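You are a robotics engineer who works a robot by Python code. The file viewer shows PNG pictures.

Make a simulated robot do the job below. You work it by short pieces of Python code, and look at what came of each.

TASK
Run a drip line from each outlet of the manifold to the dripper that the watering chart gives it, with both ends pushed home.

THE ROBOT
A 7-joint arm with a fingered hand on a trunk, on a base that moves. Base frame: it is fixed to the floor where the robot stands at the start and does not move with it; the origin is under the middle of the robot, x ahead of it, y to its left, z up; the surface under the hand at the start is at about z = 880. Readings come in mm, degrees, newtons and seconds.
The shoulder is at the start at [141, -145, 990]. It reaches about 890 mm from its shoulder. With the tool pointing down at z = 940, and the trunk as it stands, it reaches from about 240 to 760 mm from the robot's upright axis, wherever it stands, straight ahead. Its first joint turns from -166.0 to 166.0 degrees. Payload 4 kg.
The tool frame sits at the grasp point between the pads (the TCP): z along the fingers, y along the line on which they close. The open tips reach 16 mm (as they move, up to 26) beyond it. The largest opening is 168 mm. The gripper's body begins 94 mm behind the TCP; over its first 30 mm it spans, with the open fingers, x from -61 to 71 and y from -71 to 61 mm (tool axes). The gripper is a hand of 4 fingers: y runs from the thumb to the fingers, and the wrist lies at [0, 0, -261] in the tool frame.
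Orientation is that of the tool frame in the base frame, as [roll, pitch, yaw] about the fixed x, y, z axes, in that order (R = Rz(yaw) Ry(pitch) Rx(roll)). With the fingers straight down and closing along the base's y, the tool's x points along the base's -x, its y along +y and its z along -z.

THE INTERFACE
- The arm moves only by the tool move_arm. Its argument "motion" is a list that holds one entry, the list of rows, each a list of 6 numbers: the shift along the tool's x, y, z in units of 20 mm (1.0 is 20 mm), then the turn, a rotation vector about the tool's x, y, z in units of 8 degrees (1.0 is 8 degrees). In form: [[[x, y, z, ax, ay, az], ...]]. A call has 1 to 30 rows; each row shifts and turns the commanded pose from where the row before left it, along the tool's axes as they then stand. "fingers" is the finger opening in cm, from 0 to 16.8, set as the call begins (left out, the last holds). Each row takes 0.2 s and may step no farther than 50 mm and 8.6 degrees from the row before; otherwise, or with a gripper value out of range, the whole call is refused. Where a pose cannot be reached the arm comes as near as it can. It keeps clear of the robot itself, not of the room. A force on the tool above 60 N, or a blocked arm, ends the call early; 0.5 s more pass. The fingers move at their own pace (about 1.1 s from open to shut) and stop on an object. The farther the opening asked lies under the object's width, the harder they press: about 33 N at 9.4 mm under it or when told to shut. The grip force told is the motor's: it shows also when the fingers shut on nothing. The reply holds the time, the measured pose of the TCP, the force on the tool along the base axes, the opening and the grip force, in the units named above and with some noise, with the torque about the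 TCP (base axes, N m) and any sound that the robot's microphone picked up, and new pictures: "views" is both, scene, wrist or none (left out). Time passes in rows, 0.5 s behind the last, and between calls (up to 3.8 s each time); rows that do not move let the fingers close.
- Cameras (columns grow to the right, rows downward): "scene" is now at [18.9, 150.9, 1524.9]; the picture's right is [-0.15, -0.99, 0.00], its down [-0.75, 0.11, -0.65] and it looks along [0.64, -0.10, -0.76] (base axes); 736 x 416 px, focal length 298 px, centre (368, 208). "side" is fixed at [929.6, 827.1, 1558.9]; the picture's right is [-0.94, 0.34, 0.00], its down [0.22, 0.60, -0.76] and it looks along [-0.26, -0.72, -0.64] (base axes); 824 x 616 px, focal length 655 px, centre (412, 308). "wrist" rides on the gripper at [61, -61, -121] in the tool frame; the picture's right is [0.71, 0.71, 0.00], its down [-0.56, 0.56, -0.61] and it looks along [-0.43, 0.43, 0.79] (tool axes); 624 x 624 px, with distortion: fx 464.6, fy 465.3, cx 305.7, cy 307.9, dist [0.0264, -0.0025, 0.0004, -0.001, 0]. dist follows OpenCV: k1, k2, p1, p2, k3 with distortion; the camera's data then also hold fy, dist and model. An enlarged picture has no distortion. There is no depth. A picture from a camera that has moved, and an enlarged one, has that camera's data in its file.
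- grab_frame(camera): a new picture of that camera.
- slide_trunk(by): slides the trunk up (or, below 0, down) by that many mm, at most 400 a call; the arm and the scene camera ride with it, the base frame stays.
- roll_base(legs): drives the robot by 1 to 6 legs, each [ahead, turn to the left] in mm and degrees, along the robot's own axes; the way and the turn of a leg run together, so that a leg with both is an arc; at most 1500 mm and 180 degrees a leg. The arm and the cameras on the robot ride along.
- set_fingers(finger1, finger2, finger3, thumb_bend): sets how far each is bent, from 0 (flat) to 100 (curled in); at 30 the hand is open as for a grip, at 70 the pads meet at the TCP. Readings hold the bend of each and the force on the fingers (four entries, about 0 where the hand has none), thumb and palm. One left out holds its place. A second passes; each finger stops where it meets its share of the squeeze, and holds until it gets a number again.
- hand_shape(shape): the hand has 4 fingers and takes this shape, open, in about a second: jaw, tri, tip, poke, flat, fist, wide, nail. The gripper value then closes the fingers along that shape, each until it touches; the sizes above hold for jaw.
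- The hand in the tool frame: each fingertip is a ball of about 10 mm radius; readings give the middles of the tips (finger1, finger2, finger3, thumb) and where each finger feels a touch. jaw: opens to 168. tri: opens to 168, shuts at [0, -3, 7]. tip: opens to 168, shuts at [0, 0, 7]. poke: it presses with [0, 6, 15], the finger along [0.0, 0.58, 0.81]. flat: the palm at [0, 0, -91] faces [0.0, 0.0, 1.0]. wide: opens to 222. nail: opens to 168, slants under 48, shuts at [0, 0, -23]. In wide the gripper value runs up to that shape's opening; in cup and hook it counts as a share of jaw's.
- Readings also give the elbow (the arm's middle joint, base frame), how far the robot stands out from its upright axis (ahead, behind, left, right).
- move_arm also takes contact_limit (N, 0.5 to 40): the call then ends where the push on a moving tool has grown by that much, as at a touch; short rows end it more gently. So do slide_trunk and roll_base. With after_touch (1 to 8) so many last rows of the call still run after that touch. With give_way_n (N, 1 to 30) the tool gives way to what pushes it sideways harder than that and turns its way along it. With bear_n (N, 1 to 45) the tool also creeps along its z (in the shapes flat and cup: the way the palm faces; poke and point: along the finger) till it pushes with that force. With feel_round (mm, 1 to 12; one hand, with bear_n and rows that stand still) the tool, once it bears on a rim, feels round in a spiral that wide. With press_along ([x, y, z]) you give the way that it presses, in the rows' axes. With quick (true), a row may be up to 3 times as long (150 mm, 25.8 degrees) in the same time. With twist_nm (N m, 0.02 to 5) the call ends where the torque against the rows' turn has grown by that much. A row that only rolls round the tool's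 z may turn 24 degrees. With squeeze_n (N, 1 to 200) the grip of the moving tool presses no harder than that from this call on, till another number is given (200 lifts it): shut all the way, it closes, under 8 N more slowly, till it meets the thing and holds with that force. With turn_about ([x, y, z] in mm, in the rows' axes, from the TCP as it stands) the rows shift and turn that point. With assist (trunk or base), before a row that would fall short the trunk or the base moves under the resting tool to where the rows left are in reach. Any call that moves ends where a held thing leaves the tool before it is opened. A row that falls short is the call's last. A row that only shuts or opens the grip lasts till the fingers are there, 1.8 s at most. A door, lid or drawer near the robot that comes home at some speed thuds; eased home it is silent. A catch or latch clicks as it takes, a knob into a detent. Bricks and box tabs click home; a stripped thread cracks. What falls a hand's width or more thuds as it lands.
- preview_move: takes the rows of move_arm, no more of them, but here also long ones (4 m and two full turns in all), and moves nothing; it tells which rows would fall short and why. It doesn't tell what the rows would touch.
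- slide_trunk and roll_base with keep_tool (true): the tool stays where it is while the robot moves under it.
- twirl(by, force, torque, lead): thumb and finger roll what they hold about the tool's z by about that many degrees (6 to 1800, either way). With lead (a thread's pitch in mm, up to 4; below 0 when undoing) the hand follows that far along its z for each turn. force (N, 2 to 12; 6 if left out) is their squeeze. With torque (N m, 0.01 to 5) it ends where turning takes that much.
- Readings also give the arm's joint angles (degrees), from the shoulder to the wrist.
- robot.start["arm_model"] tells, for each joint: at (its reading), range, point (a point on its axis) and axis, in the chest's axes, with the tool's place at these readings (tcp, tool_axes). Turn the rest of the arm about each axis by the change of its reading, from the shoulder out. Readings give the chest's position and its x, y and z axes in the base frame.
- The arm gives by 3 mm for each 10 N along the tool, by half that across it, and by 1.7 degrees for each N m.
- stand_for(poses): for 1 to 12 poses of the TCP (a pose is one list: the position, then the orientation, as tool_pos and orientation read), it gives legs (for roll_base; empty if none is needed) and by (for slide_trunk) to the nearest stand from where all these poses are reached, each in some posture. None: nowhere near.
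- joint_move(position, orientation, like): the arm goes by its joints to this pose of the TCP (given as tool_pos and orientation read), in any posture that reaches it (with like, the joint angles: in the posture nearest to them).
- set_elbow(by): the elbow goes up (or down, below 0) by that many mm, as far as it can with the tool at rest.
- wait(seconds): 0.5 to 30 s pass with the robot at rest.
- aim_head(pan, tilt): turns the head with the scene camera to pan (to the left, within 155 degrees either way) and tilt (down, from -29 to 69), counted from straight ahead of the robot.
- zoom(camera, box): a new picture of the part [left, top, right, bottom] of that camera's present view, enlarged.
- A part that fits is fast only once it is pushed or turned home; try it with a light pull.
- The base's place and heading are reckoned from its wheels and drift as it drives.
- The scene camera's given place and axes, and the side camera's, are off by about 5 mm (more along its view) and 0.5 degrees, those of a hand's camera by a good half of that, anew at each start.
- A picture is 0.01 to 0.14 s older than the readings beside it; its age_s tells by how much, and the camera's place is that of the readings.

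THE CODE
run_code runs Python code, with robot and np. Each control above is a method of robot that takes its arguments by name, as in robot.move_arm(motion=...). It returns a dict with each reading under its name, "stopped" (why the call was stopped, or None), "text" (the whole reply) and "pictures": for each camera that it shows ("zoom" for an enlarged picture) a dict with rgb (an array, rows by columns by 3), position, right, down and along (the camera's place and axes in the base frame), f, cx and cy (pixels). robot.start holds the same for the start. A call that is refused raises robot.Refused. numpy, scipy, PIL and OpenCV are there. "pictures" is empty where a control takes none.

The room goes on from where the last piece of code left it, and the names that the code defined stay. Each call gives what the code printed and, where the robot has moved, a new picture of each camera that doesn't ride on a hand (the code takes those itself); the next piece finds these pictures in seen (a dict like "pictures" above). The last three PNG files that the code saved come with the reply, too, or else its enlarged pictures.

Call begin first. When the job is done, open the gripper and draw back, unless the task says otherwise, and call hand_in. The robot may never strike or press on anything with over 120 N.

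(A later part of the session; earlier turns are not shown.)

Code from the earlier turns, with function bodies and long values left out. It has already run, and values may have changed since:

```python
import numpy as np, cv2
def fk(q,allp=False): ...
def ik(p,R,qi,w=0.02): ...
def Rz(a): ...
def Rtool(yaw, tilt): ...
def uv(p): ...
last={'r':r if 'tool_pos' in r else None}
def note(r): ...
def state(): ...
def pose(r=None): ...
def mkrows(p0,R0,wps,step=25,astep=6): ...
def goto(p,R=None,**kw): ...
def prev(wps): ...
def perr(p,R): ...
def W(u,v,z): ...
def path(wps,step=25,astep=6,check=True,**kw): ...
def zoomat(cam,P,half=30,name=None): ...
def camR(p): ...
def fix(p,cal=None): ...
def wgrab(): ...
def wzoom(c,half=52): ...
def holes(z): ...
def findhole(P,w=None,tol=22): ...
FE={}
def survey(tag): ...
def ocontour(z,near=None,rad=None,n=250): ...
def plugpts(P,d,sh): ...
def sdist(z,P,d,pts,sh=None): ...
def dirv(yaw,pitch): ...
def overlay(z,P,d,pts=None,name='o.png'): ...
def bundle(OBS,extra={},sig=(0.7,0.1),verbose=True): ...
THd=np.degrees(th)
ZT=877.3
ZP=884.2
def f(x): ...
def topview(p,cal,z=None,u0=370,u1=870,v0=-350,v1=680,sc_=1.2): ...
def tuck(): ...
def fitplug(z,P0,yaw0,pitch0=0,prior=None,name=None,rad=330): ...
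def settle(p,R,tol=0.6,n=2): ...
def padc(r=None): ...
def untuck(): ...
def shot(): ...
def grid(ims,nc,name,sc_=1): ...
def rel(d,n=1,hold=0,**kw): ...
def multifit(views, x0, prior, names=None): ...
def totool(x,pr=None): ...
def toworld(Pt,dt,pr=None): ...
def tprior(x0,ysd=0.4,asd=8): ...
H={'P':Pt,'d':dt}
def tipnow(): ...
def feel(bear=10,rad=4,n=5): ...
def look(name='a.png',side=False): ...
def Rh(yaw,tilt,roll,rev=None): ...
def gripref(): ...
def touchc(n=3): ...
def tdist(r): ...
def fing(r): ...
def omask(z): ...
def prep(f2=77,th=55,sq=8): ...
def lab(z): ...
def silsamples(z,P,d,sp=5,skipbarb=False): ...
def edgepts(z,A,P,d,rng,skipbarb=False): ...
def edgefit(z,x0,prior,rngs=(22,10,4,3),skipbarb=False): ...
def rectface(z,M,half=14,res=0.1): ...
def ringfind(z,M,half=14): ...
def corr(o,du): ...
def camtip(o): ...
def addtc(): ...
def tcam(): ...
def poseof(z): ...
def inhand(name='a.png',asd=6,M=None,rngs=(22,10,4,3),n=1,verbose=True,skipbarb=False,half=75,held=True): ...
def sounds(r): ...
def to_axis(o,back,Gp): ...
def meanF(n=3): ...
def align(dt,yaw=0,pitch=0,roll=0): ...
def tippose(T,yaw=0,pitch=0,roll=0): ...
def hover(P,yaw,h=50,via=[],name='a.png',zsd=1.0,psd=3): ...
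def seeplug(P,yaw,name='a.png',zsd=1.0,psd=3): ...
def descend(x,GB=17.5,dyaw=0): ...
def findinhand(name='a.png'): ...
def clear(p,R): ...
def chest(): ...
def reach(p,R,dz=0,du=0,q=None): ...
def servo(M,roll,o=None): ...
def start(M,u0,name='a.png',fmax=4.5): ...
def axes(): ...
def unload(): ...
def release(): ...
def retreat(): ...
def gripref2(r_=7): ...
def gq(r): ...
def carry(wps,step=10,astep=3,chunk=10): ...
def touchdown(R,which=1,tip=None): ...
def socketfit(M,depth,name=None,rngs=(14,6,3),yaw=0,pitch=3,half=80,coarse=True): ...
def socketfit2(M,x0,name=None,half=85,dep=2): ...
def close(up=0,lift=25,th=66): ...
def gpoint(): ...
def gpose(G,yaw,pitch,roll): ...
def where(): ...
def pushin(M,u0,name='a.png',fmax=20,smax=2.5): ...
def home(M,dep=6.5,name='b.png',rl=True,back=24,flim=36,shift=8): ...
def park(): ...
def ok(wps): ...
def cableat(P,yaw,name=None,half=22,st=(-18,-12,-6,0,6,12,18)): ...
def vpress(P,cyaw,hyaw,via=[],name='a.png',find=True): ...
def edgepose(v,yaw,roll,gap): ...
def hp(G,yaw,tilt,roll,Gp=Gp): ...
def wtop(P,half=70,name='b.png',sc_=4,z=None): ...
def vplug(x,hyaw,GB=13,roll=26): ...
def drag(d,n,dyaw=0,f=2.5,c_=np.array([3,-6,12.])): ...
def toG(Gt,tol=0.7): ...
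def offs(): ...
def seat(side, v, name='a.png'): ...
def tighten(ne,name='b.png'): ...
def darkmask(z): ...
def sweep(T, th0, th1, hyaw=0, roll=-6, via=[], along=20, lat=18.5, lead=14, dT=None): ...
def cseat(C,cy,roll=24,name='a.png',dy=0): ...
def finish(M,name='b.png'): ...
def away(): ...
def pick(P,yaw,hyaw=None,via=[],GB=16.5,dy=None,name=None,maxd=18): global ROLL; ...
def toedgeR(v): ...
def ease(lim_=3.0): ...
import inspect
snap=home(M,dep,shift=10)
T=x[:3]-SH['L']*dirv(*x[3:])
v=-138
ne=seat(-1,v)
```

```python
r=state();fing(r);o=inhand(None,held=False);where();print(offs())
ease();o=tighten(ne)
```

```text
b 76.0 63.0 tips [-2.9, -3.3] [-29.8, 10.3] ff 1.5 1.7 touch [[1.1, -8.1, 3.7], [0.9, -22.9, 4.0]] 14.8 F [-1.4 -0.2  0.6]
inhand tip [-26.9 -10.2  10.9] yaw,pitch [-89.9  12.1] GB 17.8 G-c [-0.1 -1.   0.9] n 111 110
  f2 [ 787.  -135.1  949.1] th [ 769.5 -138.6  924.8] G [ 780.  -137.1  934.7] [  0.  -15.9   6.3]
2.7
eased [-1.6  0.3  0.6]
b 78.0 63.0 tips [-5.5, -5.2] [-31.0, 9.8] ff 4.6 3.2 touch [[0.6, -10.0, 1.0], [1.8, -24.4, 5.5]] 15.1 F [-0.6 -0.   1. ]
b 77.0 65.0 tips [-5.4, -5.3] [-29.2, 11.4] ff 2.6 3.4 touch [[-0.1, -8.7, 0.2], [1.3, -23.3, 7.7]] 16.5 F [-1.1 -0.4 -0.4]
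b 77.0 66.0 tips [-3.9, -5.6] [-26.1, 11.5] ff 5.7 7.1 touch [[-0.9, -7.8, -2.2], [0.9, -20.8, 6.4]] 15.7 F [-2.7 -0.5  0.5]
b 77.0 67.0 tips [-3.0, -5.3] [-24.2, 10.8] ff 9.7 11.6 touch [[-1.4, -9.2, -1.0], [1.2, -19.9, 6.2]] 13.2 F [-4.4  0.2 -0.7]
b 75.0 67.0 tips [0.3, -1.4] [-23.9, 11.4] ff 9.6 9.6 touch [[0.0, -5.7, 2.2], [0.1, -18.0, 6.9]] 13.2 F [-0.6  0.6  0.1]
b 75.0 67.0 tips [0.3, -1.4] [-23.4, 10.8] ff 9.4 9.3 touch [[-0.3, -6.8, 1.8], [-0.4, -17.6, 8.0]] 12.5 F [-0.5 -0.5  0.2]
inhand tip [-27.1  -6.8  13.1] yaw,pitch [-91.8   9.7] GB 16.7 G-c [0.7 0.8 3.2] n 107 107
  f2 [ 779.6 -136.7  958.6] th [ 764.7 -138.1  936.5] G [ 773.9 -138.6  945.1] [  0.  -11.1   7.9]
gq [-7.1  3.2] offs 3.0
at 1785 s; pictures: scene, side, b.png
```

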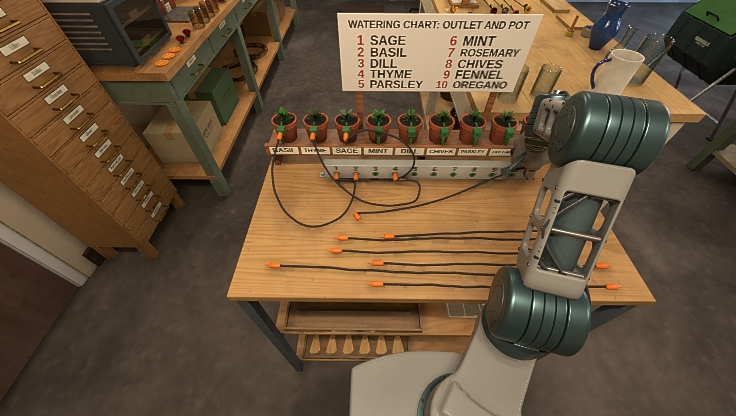

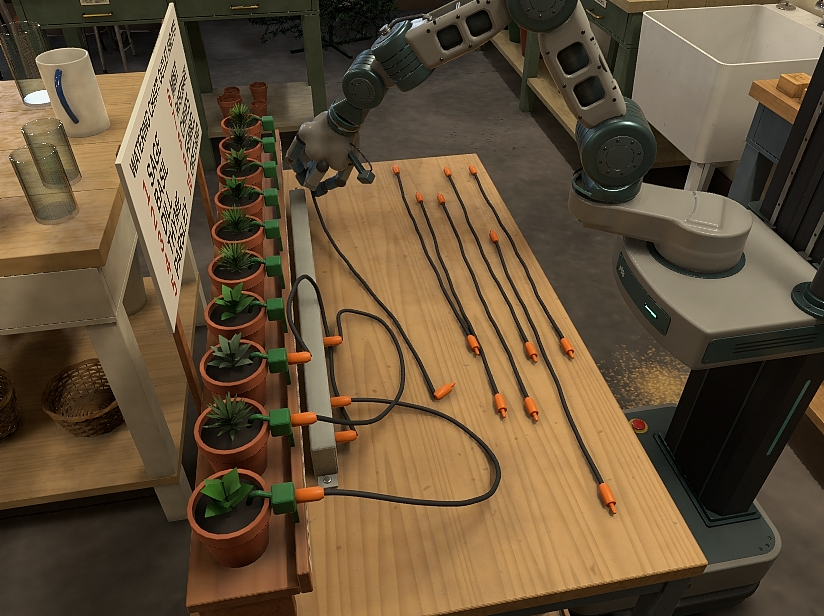

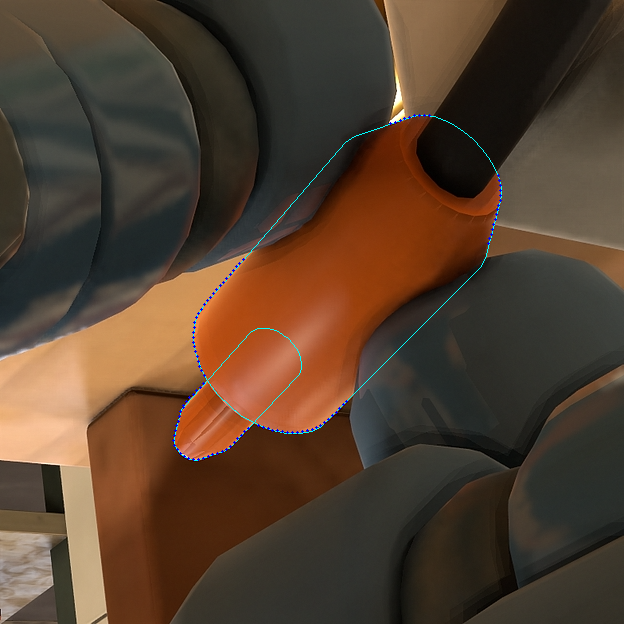

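```python
def toM(M,RL,mid=[],dry=False,back=20):
    wps=mid+[tippose(M+W(-back-22,0,4),0,0,RL),tippose(M+W(-back,0,0),0,0,RL)]
    c=[clear(*w_) for w_ in wps]+[clear(*tippose(M+W(12,0,0),0,0,RL))];t=ok(wps+[tippose(M+W(22,0,0),0,0,RL)]);print(c,t)
    if dry: return
    if t!='OK' or min(a[0] for a in c[:-1])<4: raise RuntimeError('no way')
    carry(wps);state()
    return inhand('b.png',M=M,half=90)
M=FE['D10'];RL=0
mid=[gpose(W(740,-160,985),-80,0,-15),gpose(W(735,-220,1020),-35,0,-3)]
o=toM(M,RL,mid)
```

```text
[(33.2, (0, 46, -38), 'drip'), (58.3, (0, 46, -38), 'drip'), (47.8, (-40, 0, -42), 'drip'), (30.5, (-28, 0, -33), 'drip'), (8.8, (-40, 0, -42), 'plants')] would fall short: row 8, 9, 10, 11 (row 8: the arm can't take that pose from this posture; short by 9.0 mm and 6.0 degrees; no clear posture reaches the last pose from here; it does with the base 100.0 mm ahead and 0.0 to the left
Traceback (most recent call last):
  File "code179", line 10, in <module>
    o=toM(M,RL,mid)
  File "code179", line 5, in toM
    if t!='OK' or min(a[0] for a in c[:-1])<4: raise RuntimeError('no way')
                                               ^^^^^^^^^^^^^^^^^^^^^^^^^^^^
RuntimeError: no way
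at 1785 s; pictures: scene, side
```

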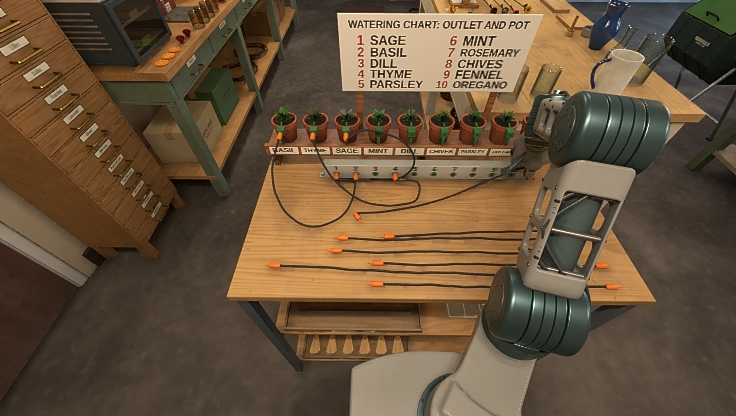

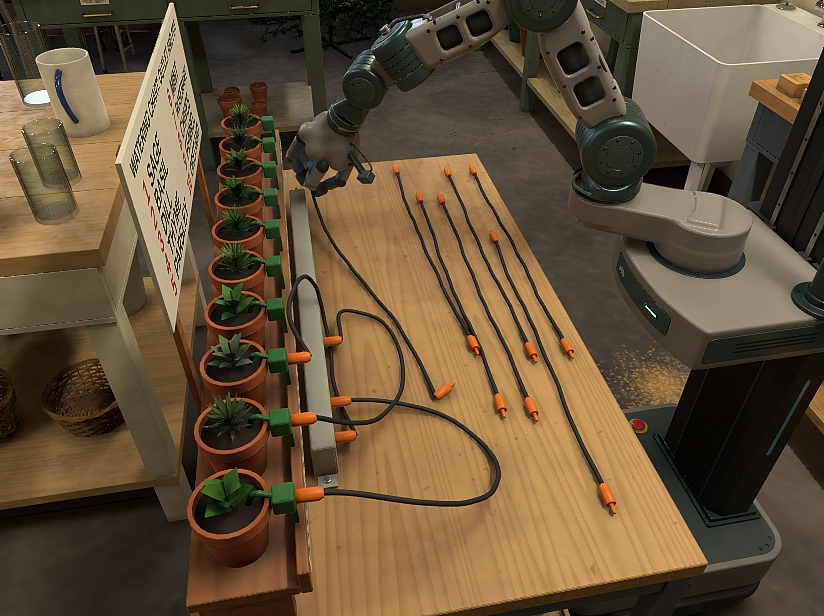

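```python
for RL in (10,20,30,40):
    mid=[gpose(W(735,-160,985),-75,0,-15),gpose(W(725,-210,1020),-30,0,RL/2)]
    print(RL,uv(tippose(M,0,0,RL)[0]+tippose(M,0,0,RL)[1]@[0,0,-261]));toM(M,RL,mid,dry=True)
```

```text
10 [ 751.6 -201.5 1274.1]
[(38.8, (0, 46, -38), 'drip'), (64.5, (0, 46, -38), 'drip'), (46.3, (-40, 0, -42), 'drip'), (29.0, (-28, 0, -33), 'drip'), (8.8, (-40, 0, -42), 'plants')] would fall short: row 10, 11 (row 10: the arm can't take that pose from this posture; short by 10.0 mm and 0.0 degrees; no clear posture reaches the last pose from here; it does with the base 100.0 mm ahead and 0.0 to the left; it
20 [ 751.6 -157.9 1259. ]
[(38.8, (0, 46, -38), 'drip'), (61.1, (0, 46, -38), 'drip'), (43.7, (-40, 0, -42), 'drip'), (26.5, (-28, 0, -33), 'drip'), (5.0, (0, 46, -38), 'drip')] would fall short: row 11 (row 11: the arm can't take that pose from this posture; short by 34.0 mm and 0.0 degrees; no clear posture reaches the last pose from here; it does with the base 100.0 mm ahead and 0.0 to the left; it doe
30 [ 751.6 -117.6 1236.5]
[(38.8, (0, 46, -38), 'drip'), (58.1, (0, 46, -38), 'drip'), (40.0, (-40, 0, -42), 'drip'), (23.3, (-40, 0, -42), 'drip'), (2.1, (-16, 0, -25), 'drip')] would fall short: row 11 (row 11: the arm can't take that pose from this posture; short by 11.0 mm and 0.0 degrees; no clear posture reaches the last pose from here; it does with the base 100.0 mm ahead and 0.0 to the left; it doe
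40 [ 751.6  -81.7 1207.4]
[(38.8, (0, 46, -38), 'drip'), (55.8, (0, 46, -38), 'drip'), (35.8, (-40, 0, -42), 'drip'), (17.6, (-40, 0, -42), 'drip'), (-2.2, (-16, 0, -25), 'drip')] would fall short: row 6 (row 6: the arm can't take that pose from this posture; short by 8.0 mm and 6.0 degrees; another posture of the arm reaches the last pose; with assist the robot looks for a place from which the rows are in
at 1785 s; pictures: scene, side
```

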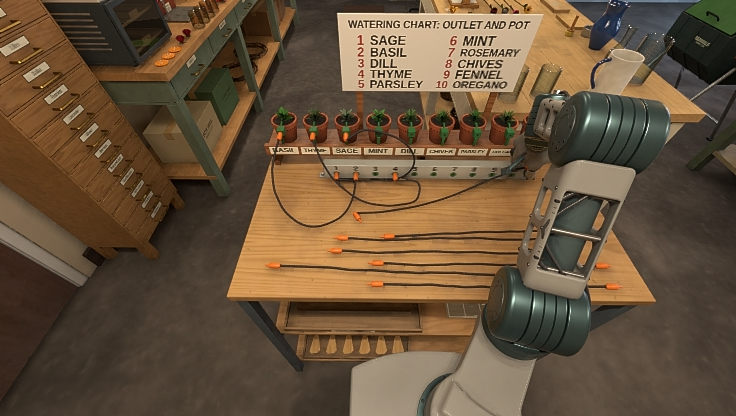

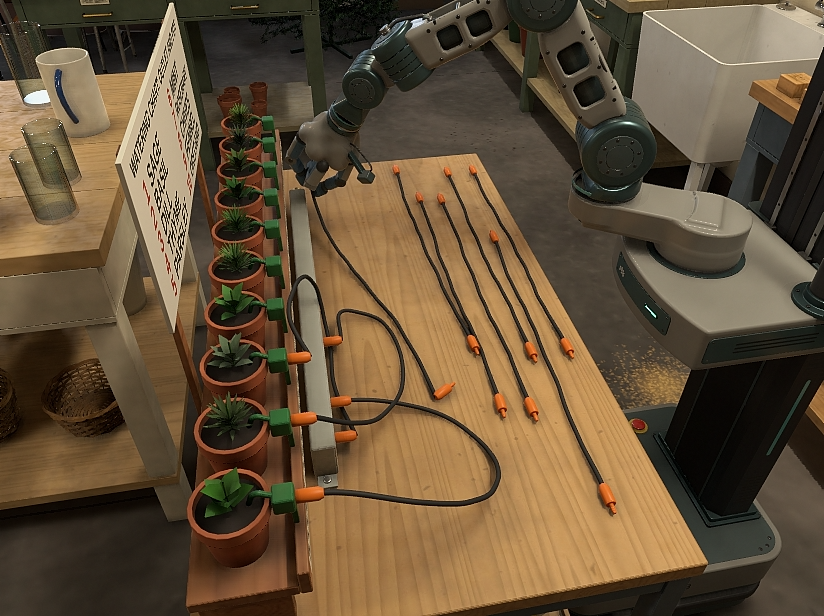

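```python
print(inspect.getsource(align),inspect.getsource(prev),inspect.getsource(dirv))
print('tilt in hand',np.degrees(np.arcsin(H['d'][2])),H['d'])
for pt in (5,10,15):
  for RL in (0,10,20):
    mid=[gpose(W(735,-160,985),-75,3,-15),gpose(W(725,-210,1020),-30,pt,RL/2)]
    res=[]
    for du in (12,22,32):
        res.append(ok(mid+[tippose(M+W(-40,0,0),0,pt,RL),tippose(M+W(du,0,0),0,pt,RL)])[:90].replace("the arm can't take that pose from this posture;",''))
    print(pt,RL,res)
```

```text
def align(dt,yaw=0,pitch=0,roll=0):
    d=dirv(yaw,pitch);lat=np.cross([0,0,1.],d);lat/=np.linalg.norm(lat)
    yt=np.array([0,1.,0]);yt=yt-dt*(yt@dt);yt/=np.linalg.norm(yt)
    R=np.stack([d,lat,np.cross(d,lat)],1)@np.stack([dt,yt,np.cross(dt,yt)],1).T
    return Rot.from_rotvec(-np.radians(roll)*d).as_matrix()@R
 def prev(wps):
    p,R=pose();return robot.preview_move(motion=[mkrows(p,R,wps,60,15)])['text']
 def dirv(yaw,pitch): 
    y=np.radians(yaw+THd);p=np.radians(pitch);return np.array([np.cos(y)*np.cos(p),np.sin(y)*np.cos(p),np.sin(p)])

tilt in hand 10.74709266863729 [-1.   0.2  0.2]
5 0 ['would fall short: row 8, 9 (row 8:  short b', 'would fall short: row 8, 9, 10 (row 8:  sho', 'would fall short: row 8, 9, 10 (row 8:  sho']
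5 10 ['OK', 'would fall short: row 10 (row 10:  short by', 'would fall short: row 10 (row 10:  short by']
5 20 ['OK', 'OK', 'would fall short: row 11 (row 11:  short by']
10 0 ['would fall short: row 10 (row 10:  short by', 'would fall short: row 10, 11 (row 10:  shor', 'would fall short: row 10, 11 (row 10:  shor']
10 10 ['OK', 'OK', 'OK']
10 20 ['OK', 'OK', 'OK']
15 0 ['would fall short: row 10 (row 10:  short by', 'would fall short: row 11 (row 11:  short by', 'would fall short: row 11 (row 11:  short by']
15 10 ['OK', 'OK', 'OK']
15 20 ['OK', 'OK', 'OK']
at 1785 s; pictures: scene, side
```

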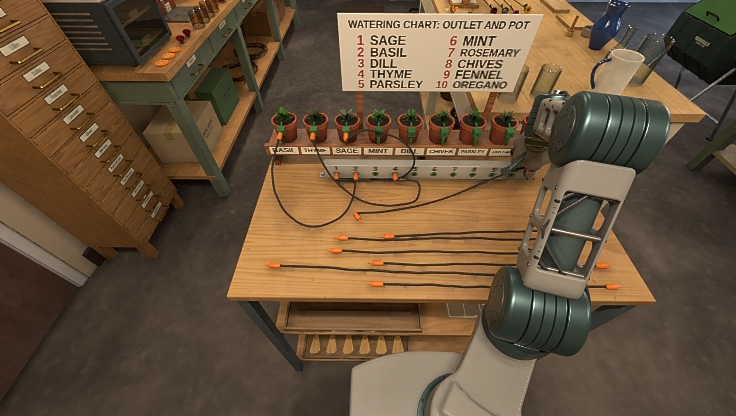

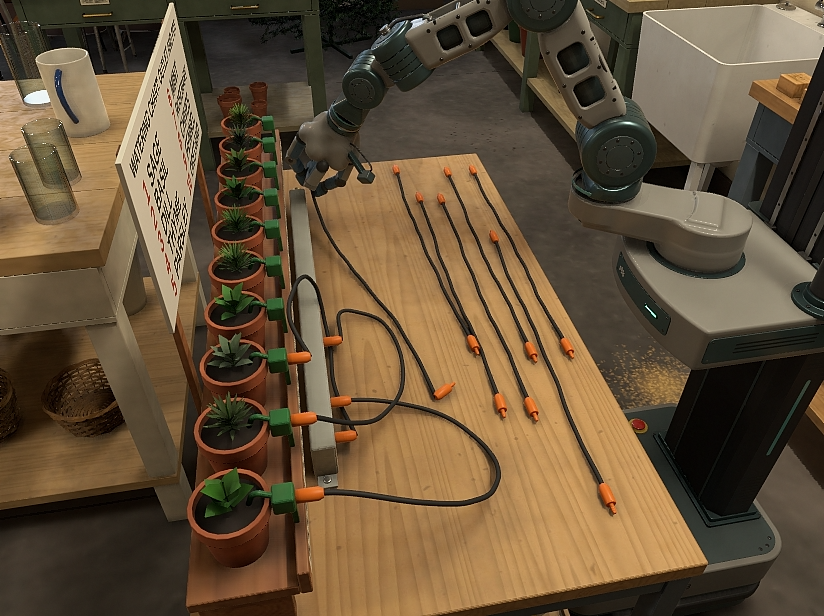

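```python
def toM(M,RL,mid=[],dry=False,back=20,pt=0):
    wps=mid+[tippose(M+W(-back-22,0,4),0,pt,RL),tippose(M+W(-back,0,0),0,pt,RL)]
    c=[clear(*w_) for w_ in wps]+[clear(*tippose(M+W(12,0,0),0,pt,RL))];t=ok(wps+[tippose(M+W(22,0,0),0,pt,RL)]);print(c,t)
    if dry: return
    if t!='OK' or min(a[0] for a in c[:-1])<4: raise RuntimeError('no way')
    carry(wps);state()
    return inhand('b.png',M=M,half=90)
RL=13;mid=[gpose(W(735,-160,985),-75,5,-15),gpose(W(725,-210,1020),-30,9,RL/2)]
o=toM(M,RL,mid,pt=9);print(H['d'])
```

```text
[(40.0, (0, 46, -38), 'drip'), (68.1, (0, 46, -38), 'drip'), (51.4, (-40, 0, -42), 'drip'), (32.0, (-28, 0, -33), 'drip'), (7.4, (-16, 0, -25), 'drip')] OK
  c [ 743.1 -194.7  997.5] ff 9.3 9.5 13.1 [-6.7  3. ] F [0.6 0.8 0.1]
  c [ 746.5 -218.8 1019.8] ff 9.4 9.4 12.7 [-6.6  3.3] F [0.2 0.2 0.1]
  c [ 775.4 -252.6 1021.2] ff 9.4 9.3 13.0 [-6.   2.9] F [-0.2 -0.2 -0.2]
  c [ 807.6 -266.8 1017. ] ff 9.4 9.2 13.5 [-5.6  3.9] F [-0.4  0.4 -0.3]
inhand tip [-27.6  -8.5  11.2] yaw,pitch [-3.  13.2] GB 16.5 G-c [0.5 1.1 2.7] n 97 97
 hole-M [-0.  -0.8 -1. ] 0.89 tip-hole [-21.1  -1.3   2.1]
[-1.   0.1  0.1]
at 1795 s; pictures: scene, side, b.png
```

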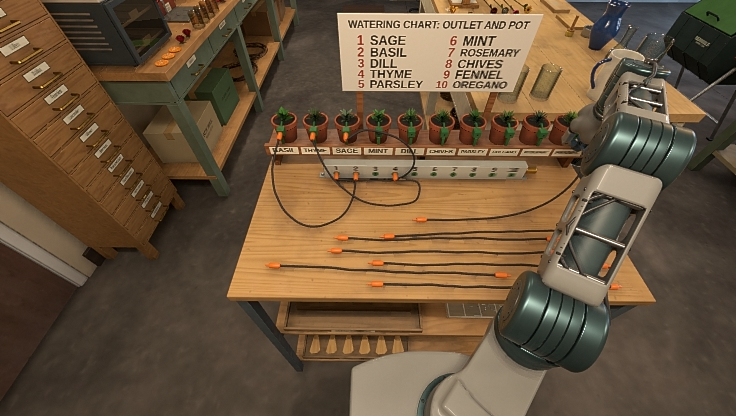

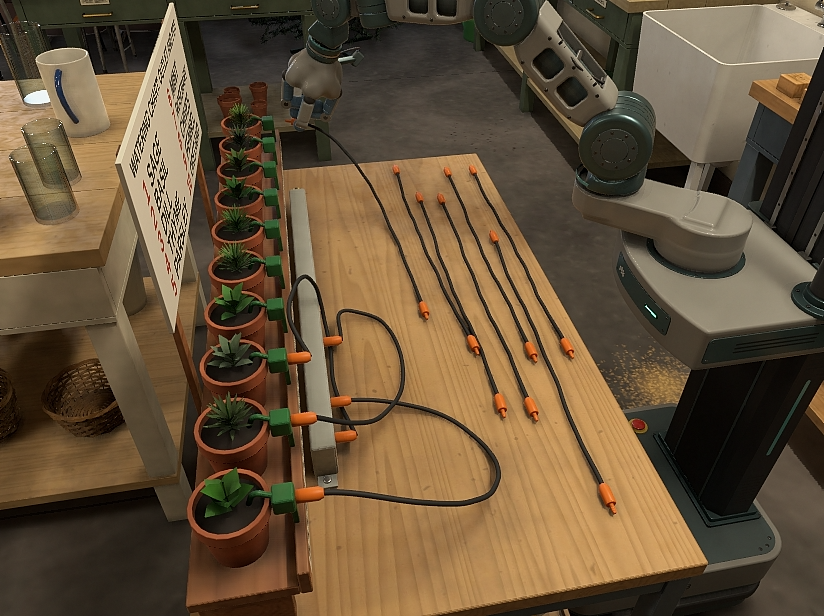

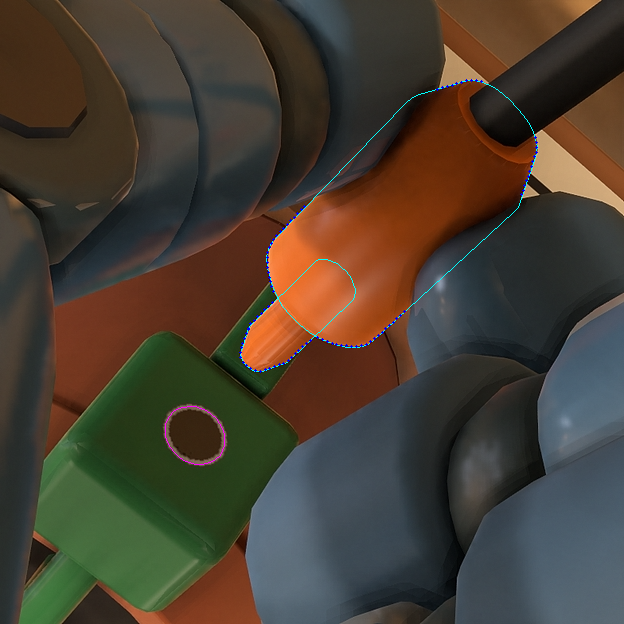

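```python
def servo2(M,roll,o,pt):
    if abs(o['x'][3])>1.5 or abs(o['x'][4]-pt)>2.5:
        goto(*tippose(o['hole']+W(-16,0,0),0,pt,roll),check=False);o=inhand(None,M=M,half=85)
    ms=[];tot=np.zeros(3)
    for du in (-9,-4,-3.5):
        if o['hs']<0.3: raise RuntimeError('hole not seen')
        ms.append(uv(o['tip']-o['hole'])-tot);wt=np.arange(1,len(ms)+1)**0.7;e=np.average(ms,0,wt)+tot
        d=np.array([du-e[0],-e[1],-e[2]])
        if du==-3.5: d[0]=0
        rel(W(*d),max(1,int(np.linalg.norm(d)/3)),hold=1);tot+=d
        if du!=-3.5: o=inhand(None,M=M,rngs=(10,4,3),verbose=False);print('  tip-hole',uv(o['tip']-o['hole']),round(o['hs'],2),o['nq'],o['x'][3:])
    return o,e[0]+d[0]
def level(M,u0,name='a.png'):
    r=rel(W(3.6-u0,0,0),12,contact_limit=4);fing(r);ims=[]
    for i in range(6):
        o=inhand(None,M=M,rngs=(12,4,3),skipbarb=True,verbose=False);dep=uv(o['tip']-M);print('  depth',dep,o['x'][3:],o['nq'],uv(np.array(last['r']['contact_force'])))
        if i==0: ims.append(o['im'])
        if dep[0]<1.5: break
        if abs(o['x'][4])<3: break
        dz=np.clip(0.5*o['x'][4],-2.2,2.2)
        r=rel(W(np.clip(3.8-dep[0],-0.5,0.7),np.clip(0.5*o['x'][3],-1,1),dz),2,hold=2)
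    ims.append(o['im']);grid(ims,2,name);return o,dep[0]
o,u0=servo2(M,RL,o,12);o,dep=level(M,u0)
```

```text
inhand tip [-27.6  -8.6  11.1] yaw,pitch [-0.4 12.1] GB 16.3 G-c [0.4 1.  2.8] n 105 104
 hole-M [ 0.  -0.3 -1. ] 0.9 tip-hole [-17.4  -0.    0.2]
  tip-hole [-8.7 -0.3  0.8] 0.9 116 [-0.2 12.2]
  tip-hole [-3.7  0.2 -0.3] 0.76 119 [-0.2 12.1]
b 75.0 68.0 tips [1.1, -2.2] [-19.0, 10.5] ff 10.4 10.7 touch [[0.3, -4.9, 1.7], [0.2, -17.0, 8.3]] 13.8 F [-2.9 -0.4 -0.7]
  depth [ 3.9  0.4 -0.9] [-0.6 11.9] 41 [-2.6 -0.6 -2.1]
  depth [ 4.8 -0.5 -0.4] [-1.5 10.3] 57 [-2.5 -0.7 -1.6]
  depth [ 4.1 -0.1 -0.8] [-0.9  6.1] 52 [-0.8  0.4 -1.9]
  depth [ 4.5 -1.  -0.6] [-0.6  2.6] 53 [-1.4  0.1 -2.3]
at 1807 s; pictures: scene, side, a.png
```

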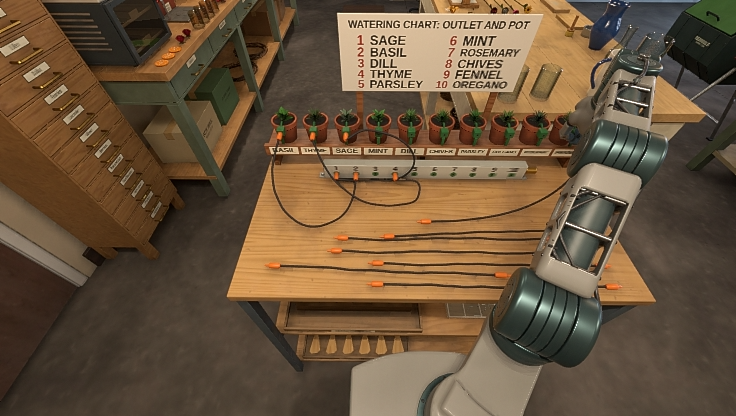

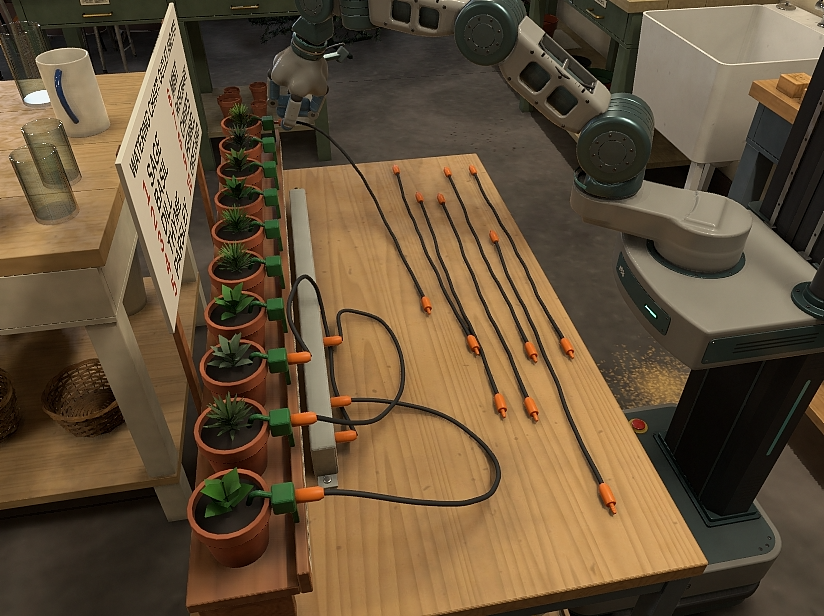

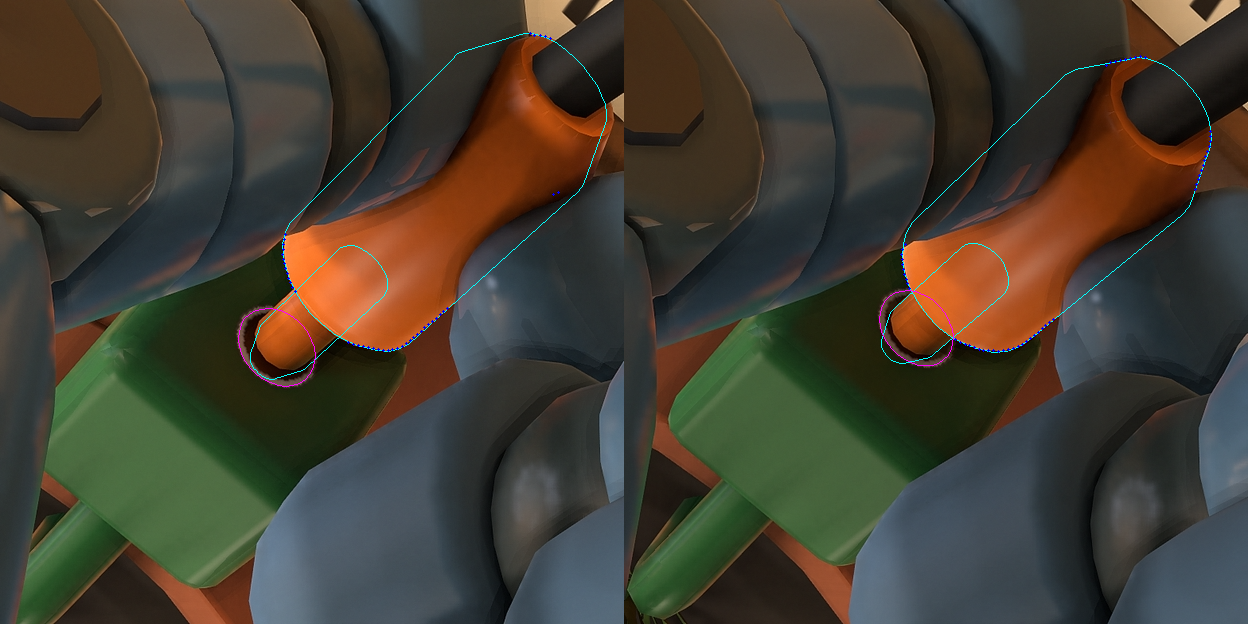

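```python
o,dep,snap=pushin(M,2.0); print(dep,snap)
```

```text
b 75.0 68.0 tips [1.1, -2.2] [-19.0, 10.5] ff 10.2 10.5 touch [[0.1, -5.0, 2.1], [-0.1, -16.1, 7.8]] 12.5 F [-2.6  1.6 -3.1]
  depth [ 4.5 -1.1 -0.5] [0.1 1.4]
  depth [ 6.1 -0.5 -1.7] slip [-0.4  0.   0. ] [0.3 0.3] F [-3.2  0.3 -1.8] ff [0.1, 10.4] [-5.5  5. ] [] 53
  depth [ 6.3 -0.6 -1.6] slip [-0.8  0.1  0.4] [0.7 0.7] F [-4.6  0.5 -1.8] ff [0.1, 10.8] [-6.8  3.9] [] 51
  depth [ 6.   0.2 -0. ] slip [-0.9  0.1  0.6] [0.7 1.3] F [-5.9  1.1 -1.5] ff [0.1, 11.0] [-6.5  4.6] [] 49
  depth [ 6.7 -0.8 -0.5] slip [-1.2  0.2  1. ] [1.1 2.3] F [-8.6  1.3 -1.6] ff [0.0, 11.7] [-6.2  4.1] [] 51
  depth [ 7.3 -1.4 -1.3] slip [-1.8  0.3  1.1] [1.7 2.2] F [-10.3   1.3  -1.2] ff [0.0, 11.9] [-6.3  3.2] [] 50
  depth [ 6.6 -0.1 -1.1] slip [-2.2  0.4  1.1] [2.1 3.1] F [-11.1   1.4  -0.7] ff [0.1, 12.7] [-5.4  3.4] [] 54
Traceback (most recent call last):
  File "code184", line 1, in <module>
    o,dep,snap=pushin(M,2.0); print(dep,snap)
               ~~~~~~^^^^^^^
  File "code109", line 11, in pushin
    o=inhand(None,M=M,rngs=(12,4,3),skipbarb=True,verbose=False);dep=uv(o['tip']-M);sl=uv(camR(o['z'])@(camtip(o)-c0))
  File "code58", line 18, in inhand
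    x,sdv,pts,nq=edgefit(zw,x0,prior,rngs,skipbarb);pr=poseof(zw);Pt,dt=totool(x,pr)
                 ~~~~~~~^^^^^^^^^^^^^^^^^^^^^^^^^^^
  File "code55", line 32, in edgefit
    if len(pts)<15: raise RuntimeError('few edges')
                    ^^^^^^^^^^^^^^^^^^^^^^^^^^^^^^^
RuntimeError: few edges
at 1824 s; pictures: scene, side, 3216_zoom.png, 3221_zoom.png, 3226_zoom.png
```

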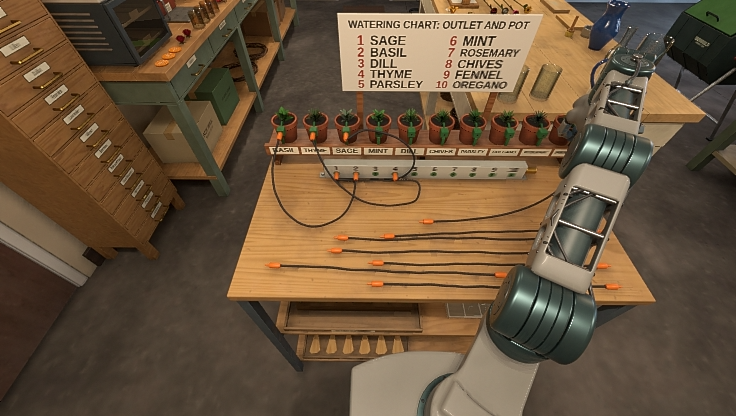

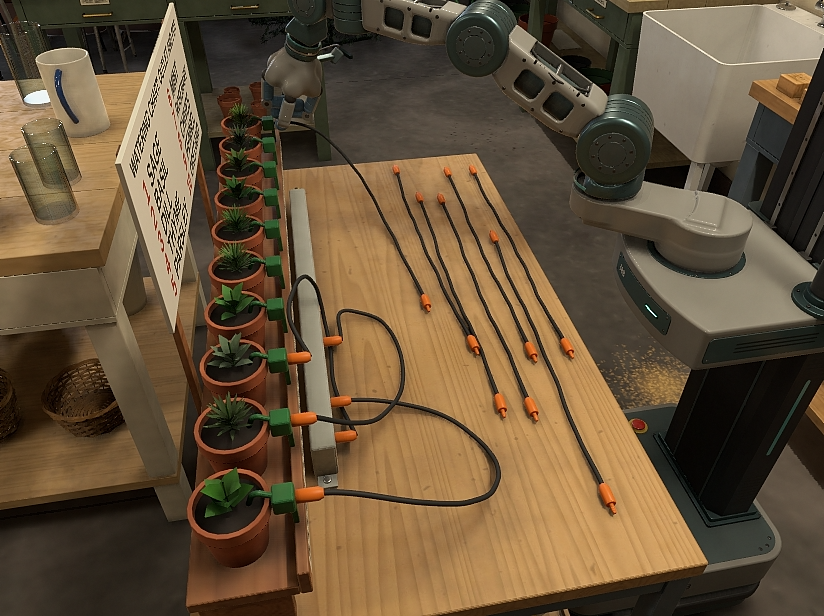

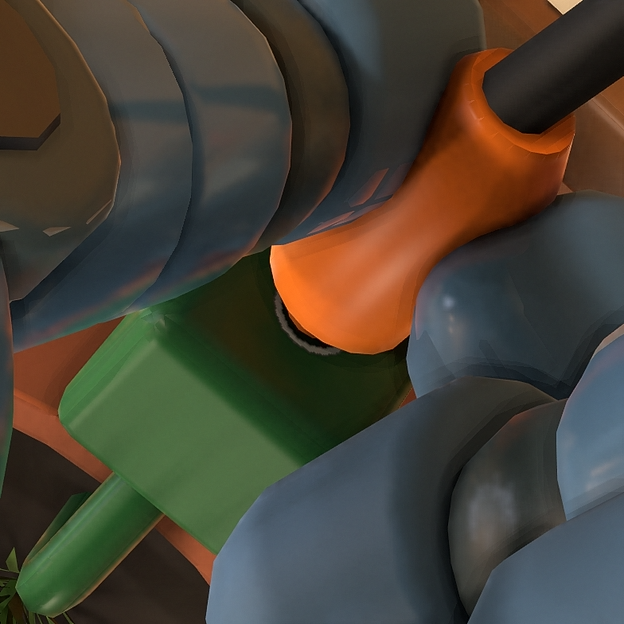

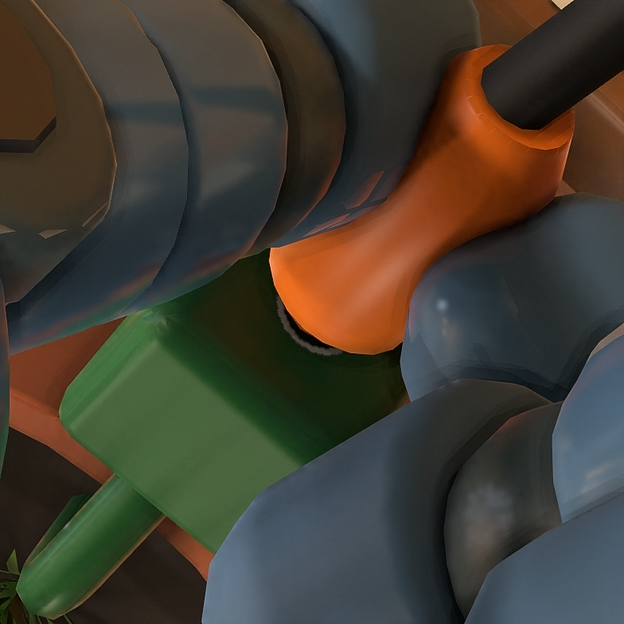

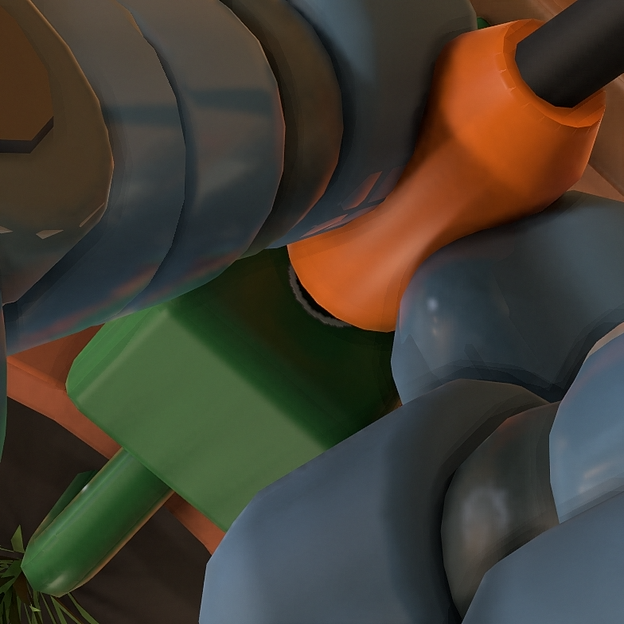

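```python
fing(state());snap=home(M,7,shift=11)
```

```text
b 75.0 68.0 tips [0.2, -3.7] [-19.0, 10.5] ff 11.5 10.9 touch [[-0.1, -4.9, 0.4], [0.1, -15.5, 7.2]] 12.6 F [-5.9 -0.2  0.8]
socket: face-M [-4.1 -0.5  0. ] yaw,pitch [0.6 1.7] n 107 107
  to taper [-2.1 -1.6 -4.7]
b 76.0 68.0 tips [-1.9, -4.0] [-21.8, 11.1] ff 7.6 9.6 touch [[-3.4, -7.4, -0.7], [-3.5, -15.8, 7.2]] 11.5 F [-0.7 -2.2  1.9]
   [0.1 0.1 0.4] F [-7.9  0.3  2.5] [0.0, 14.7] 13.4 []
   [ 0.  -1.9  2.1] F [-11.6   1.9   1.3] [0.0, 16.1] 11.2 []
   [ 2.  -0.5  0.4] F [-10.9   0.9   0.4] [0.0, 14.0] 11.4 ['heard: snap']
   [ 3.1 -0.8  1.4] F [-13.6   1.5   0.7] [0.1, 16.1] 11.2 []
   [ 3.2 -0.6  1.6] F [-15.9   1.   -0. ] [0.0, 15.8] 12.2 []
socket: face-M [ 1.  -0.1 -0.2] yaw,pitch [-0.8  1.5] n 73 70
SNAP
at 1849 s; pictures: scene, side, b.png
```

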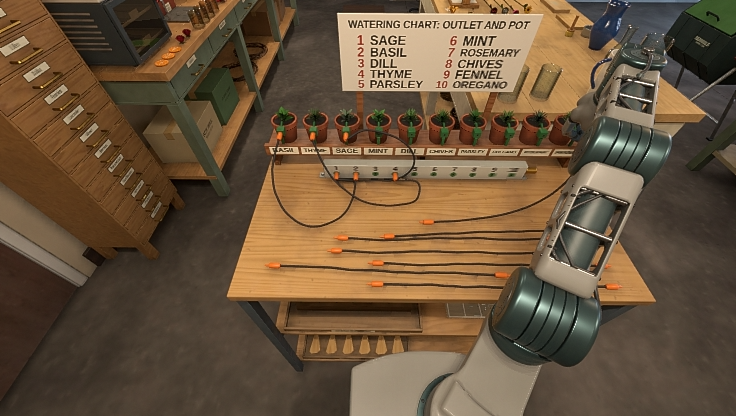

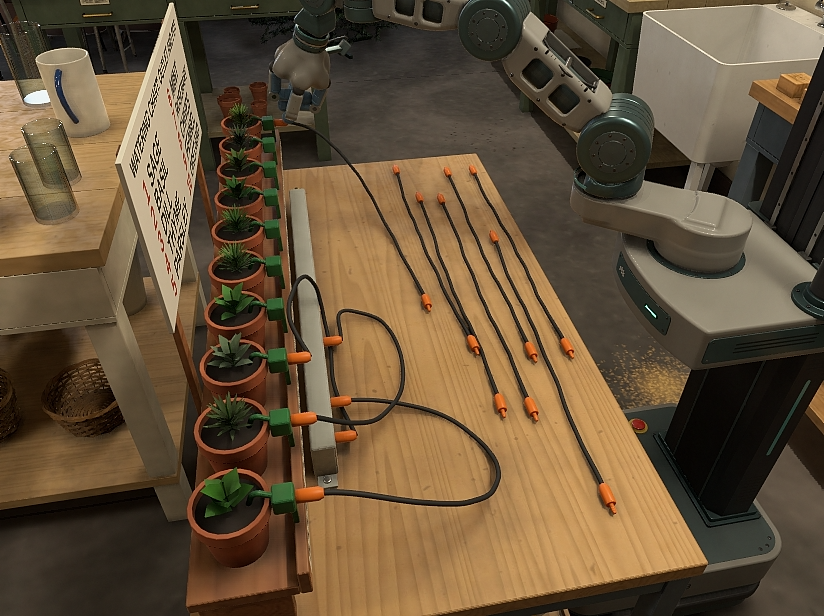

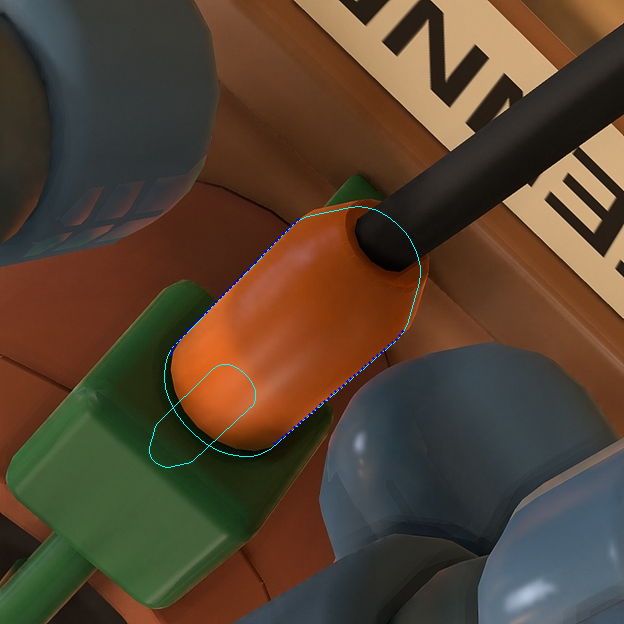

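```python
rel(W(-6,0,16),3,contact_limit=5);rel(W(-40,10,25),4);park();z=look('a.png')
```

```text
at 1856 s; pictures: scene, side, a.png
```

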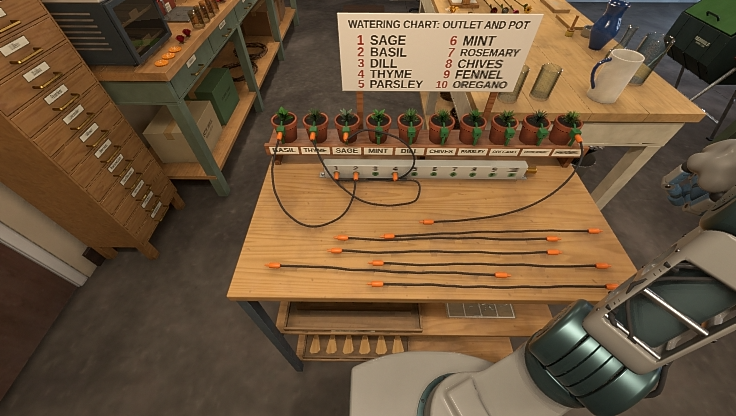

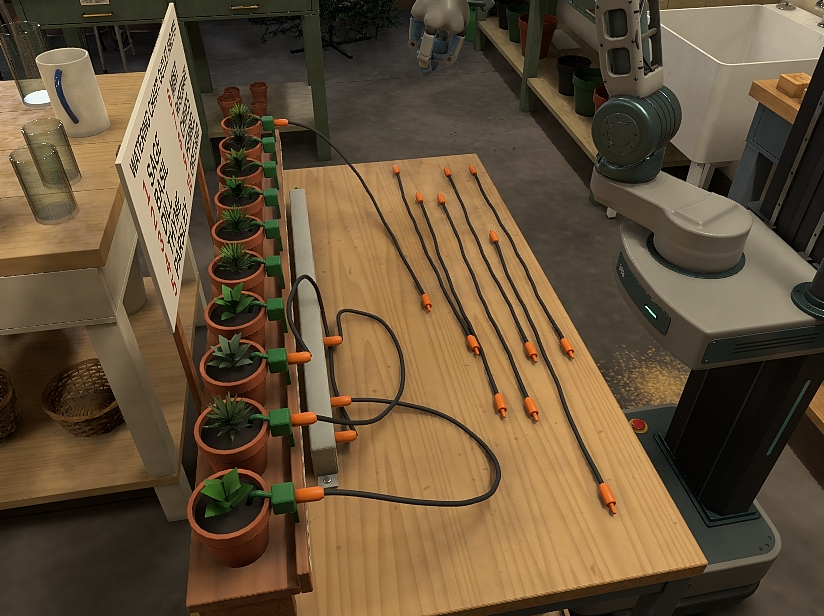

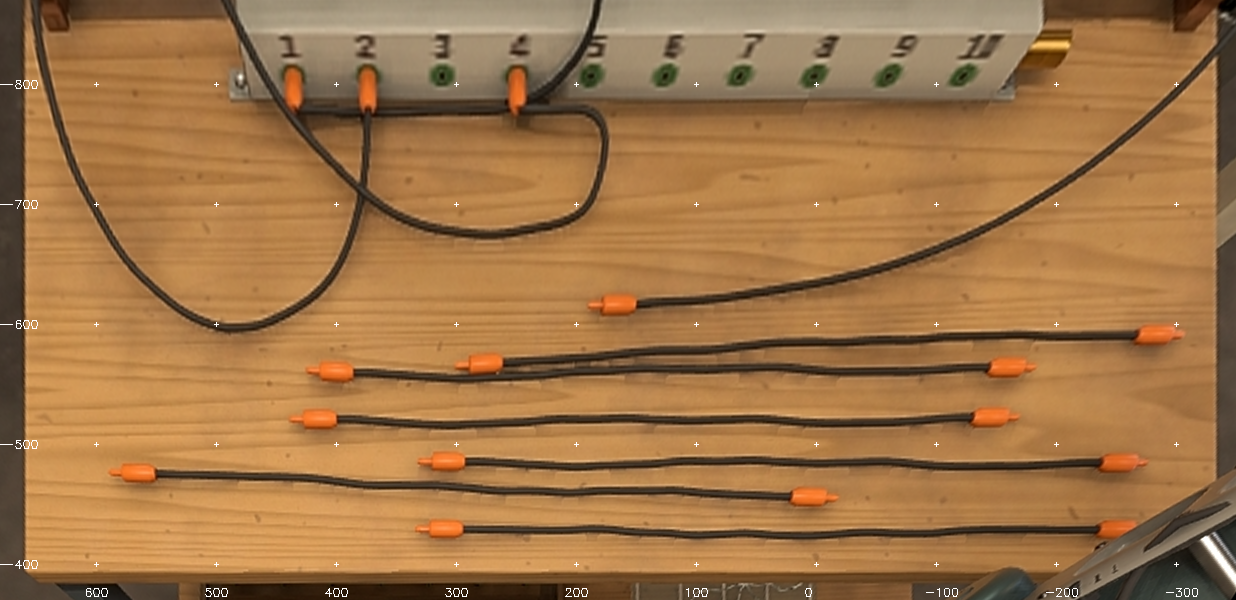

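```python
via=[(W(600,-100,1100),Rtool(THd,15))]
prep(78,56,8);o=pick(W(614,165,ZP),92,88,via=via+[(W(600,100,1000),Rh(50,20,15))],name='a.png')
```

```text
plug [614.  177.9 884.7] [90.9  0.4] q 0.87 155 155 j [61.6, -69.7, 2.7, 139.9, -16.0, 6.4, -158.3]
dy -3 (143.2, (0, -58, -45), 'manifold') OK
STOP stopped in row 12: the force on the tool changed by as much as was asked; the commanded po
err [ 0.8 -0.8  7.1] [0.0, 0.0, 0.1, 0.1, 0.1, 0.0]
b 77.0 56.0 tips [-3.6, -5.2] [-38.9, 7.1] ff 0.0 0.1 touch [None, None] None F [0.2 0.1 1.9]
b 77.0 64.0 tips [-3.6, -5.2] [-28.9, 9.8] ff 3.0 5.3 touch [[-3.1, -5.3, 2.9], [3.0, -24.8, 13.4]] 23.0 F [1.6 1.3 3.1]
b 76.0 64.0 tips [-0.5, -2.9] [-25.0, 7.4] ff 6.3 6.3 touch [[0.0, -6.0, 3.4], [0.9, -17.0, 7.5]] 11.8 F [ 0.2 -0.9 -0.3]
gq [-5.5  6.3]
inhand tip [-25.9  -6.5  20.2] yaw,pitch [86.   2.7] GB 17.7 G-c [2.  1.3 5.4] n 91 90
  f2 [596.8 161.9 912.9] th [622.5 160.2 913.1] G [611.6 164.7 905. ] [ 0.  -9.9 11.3]
offs 8.9
at 1874 s; pictures: scene, side, a.png
```

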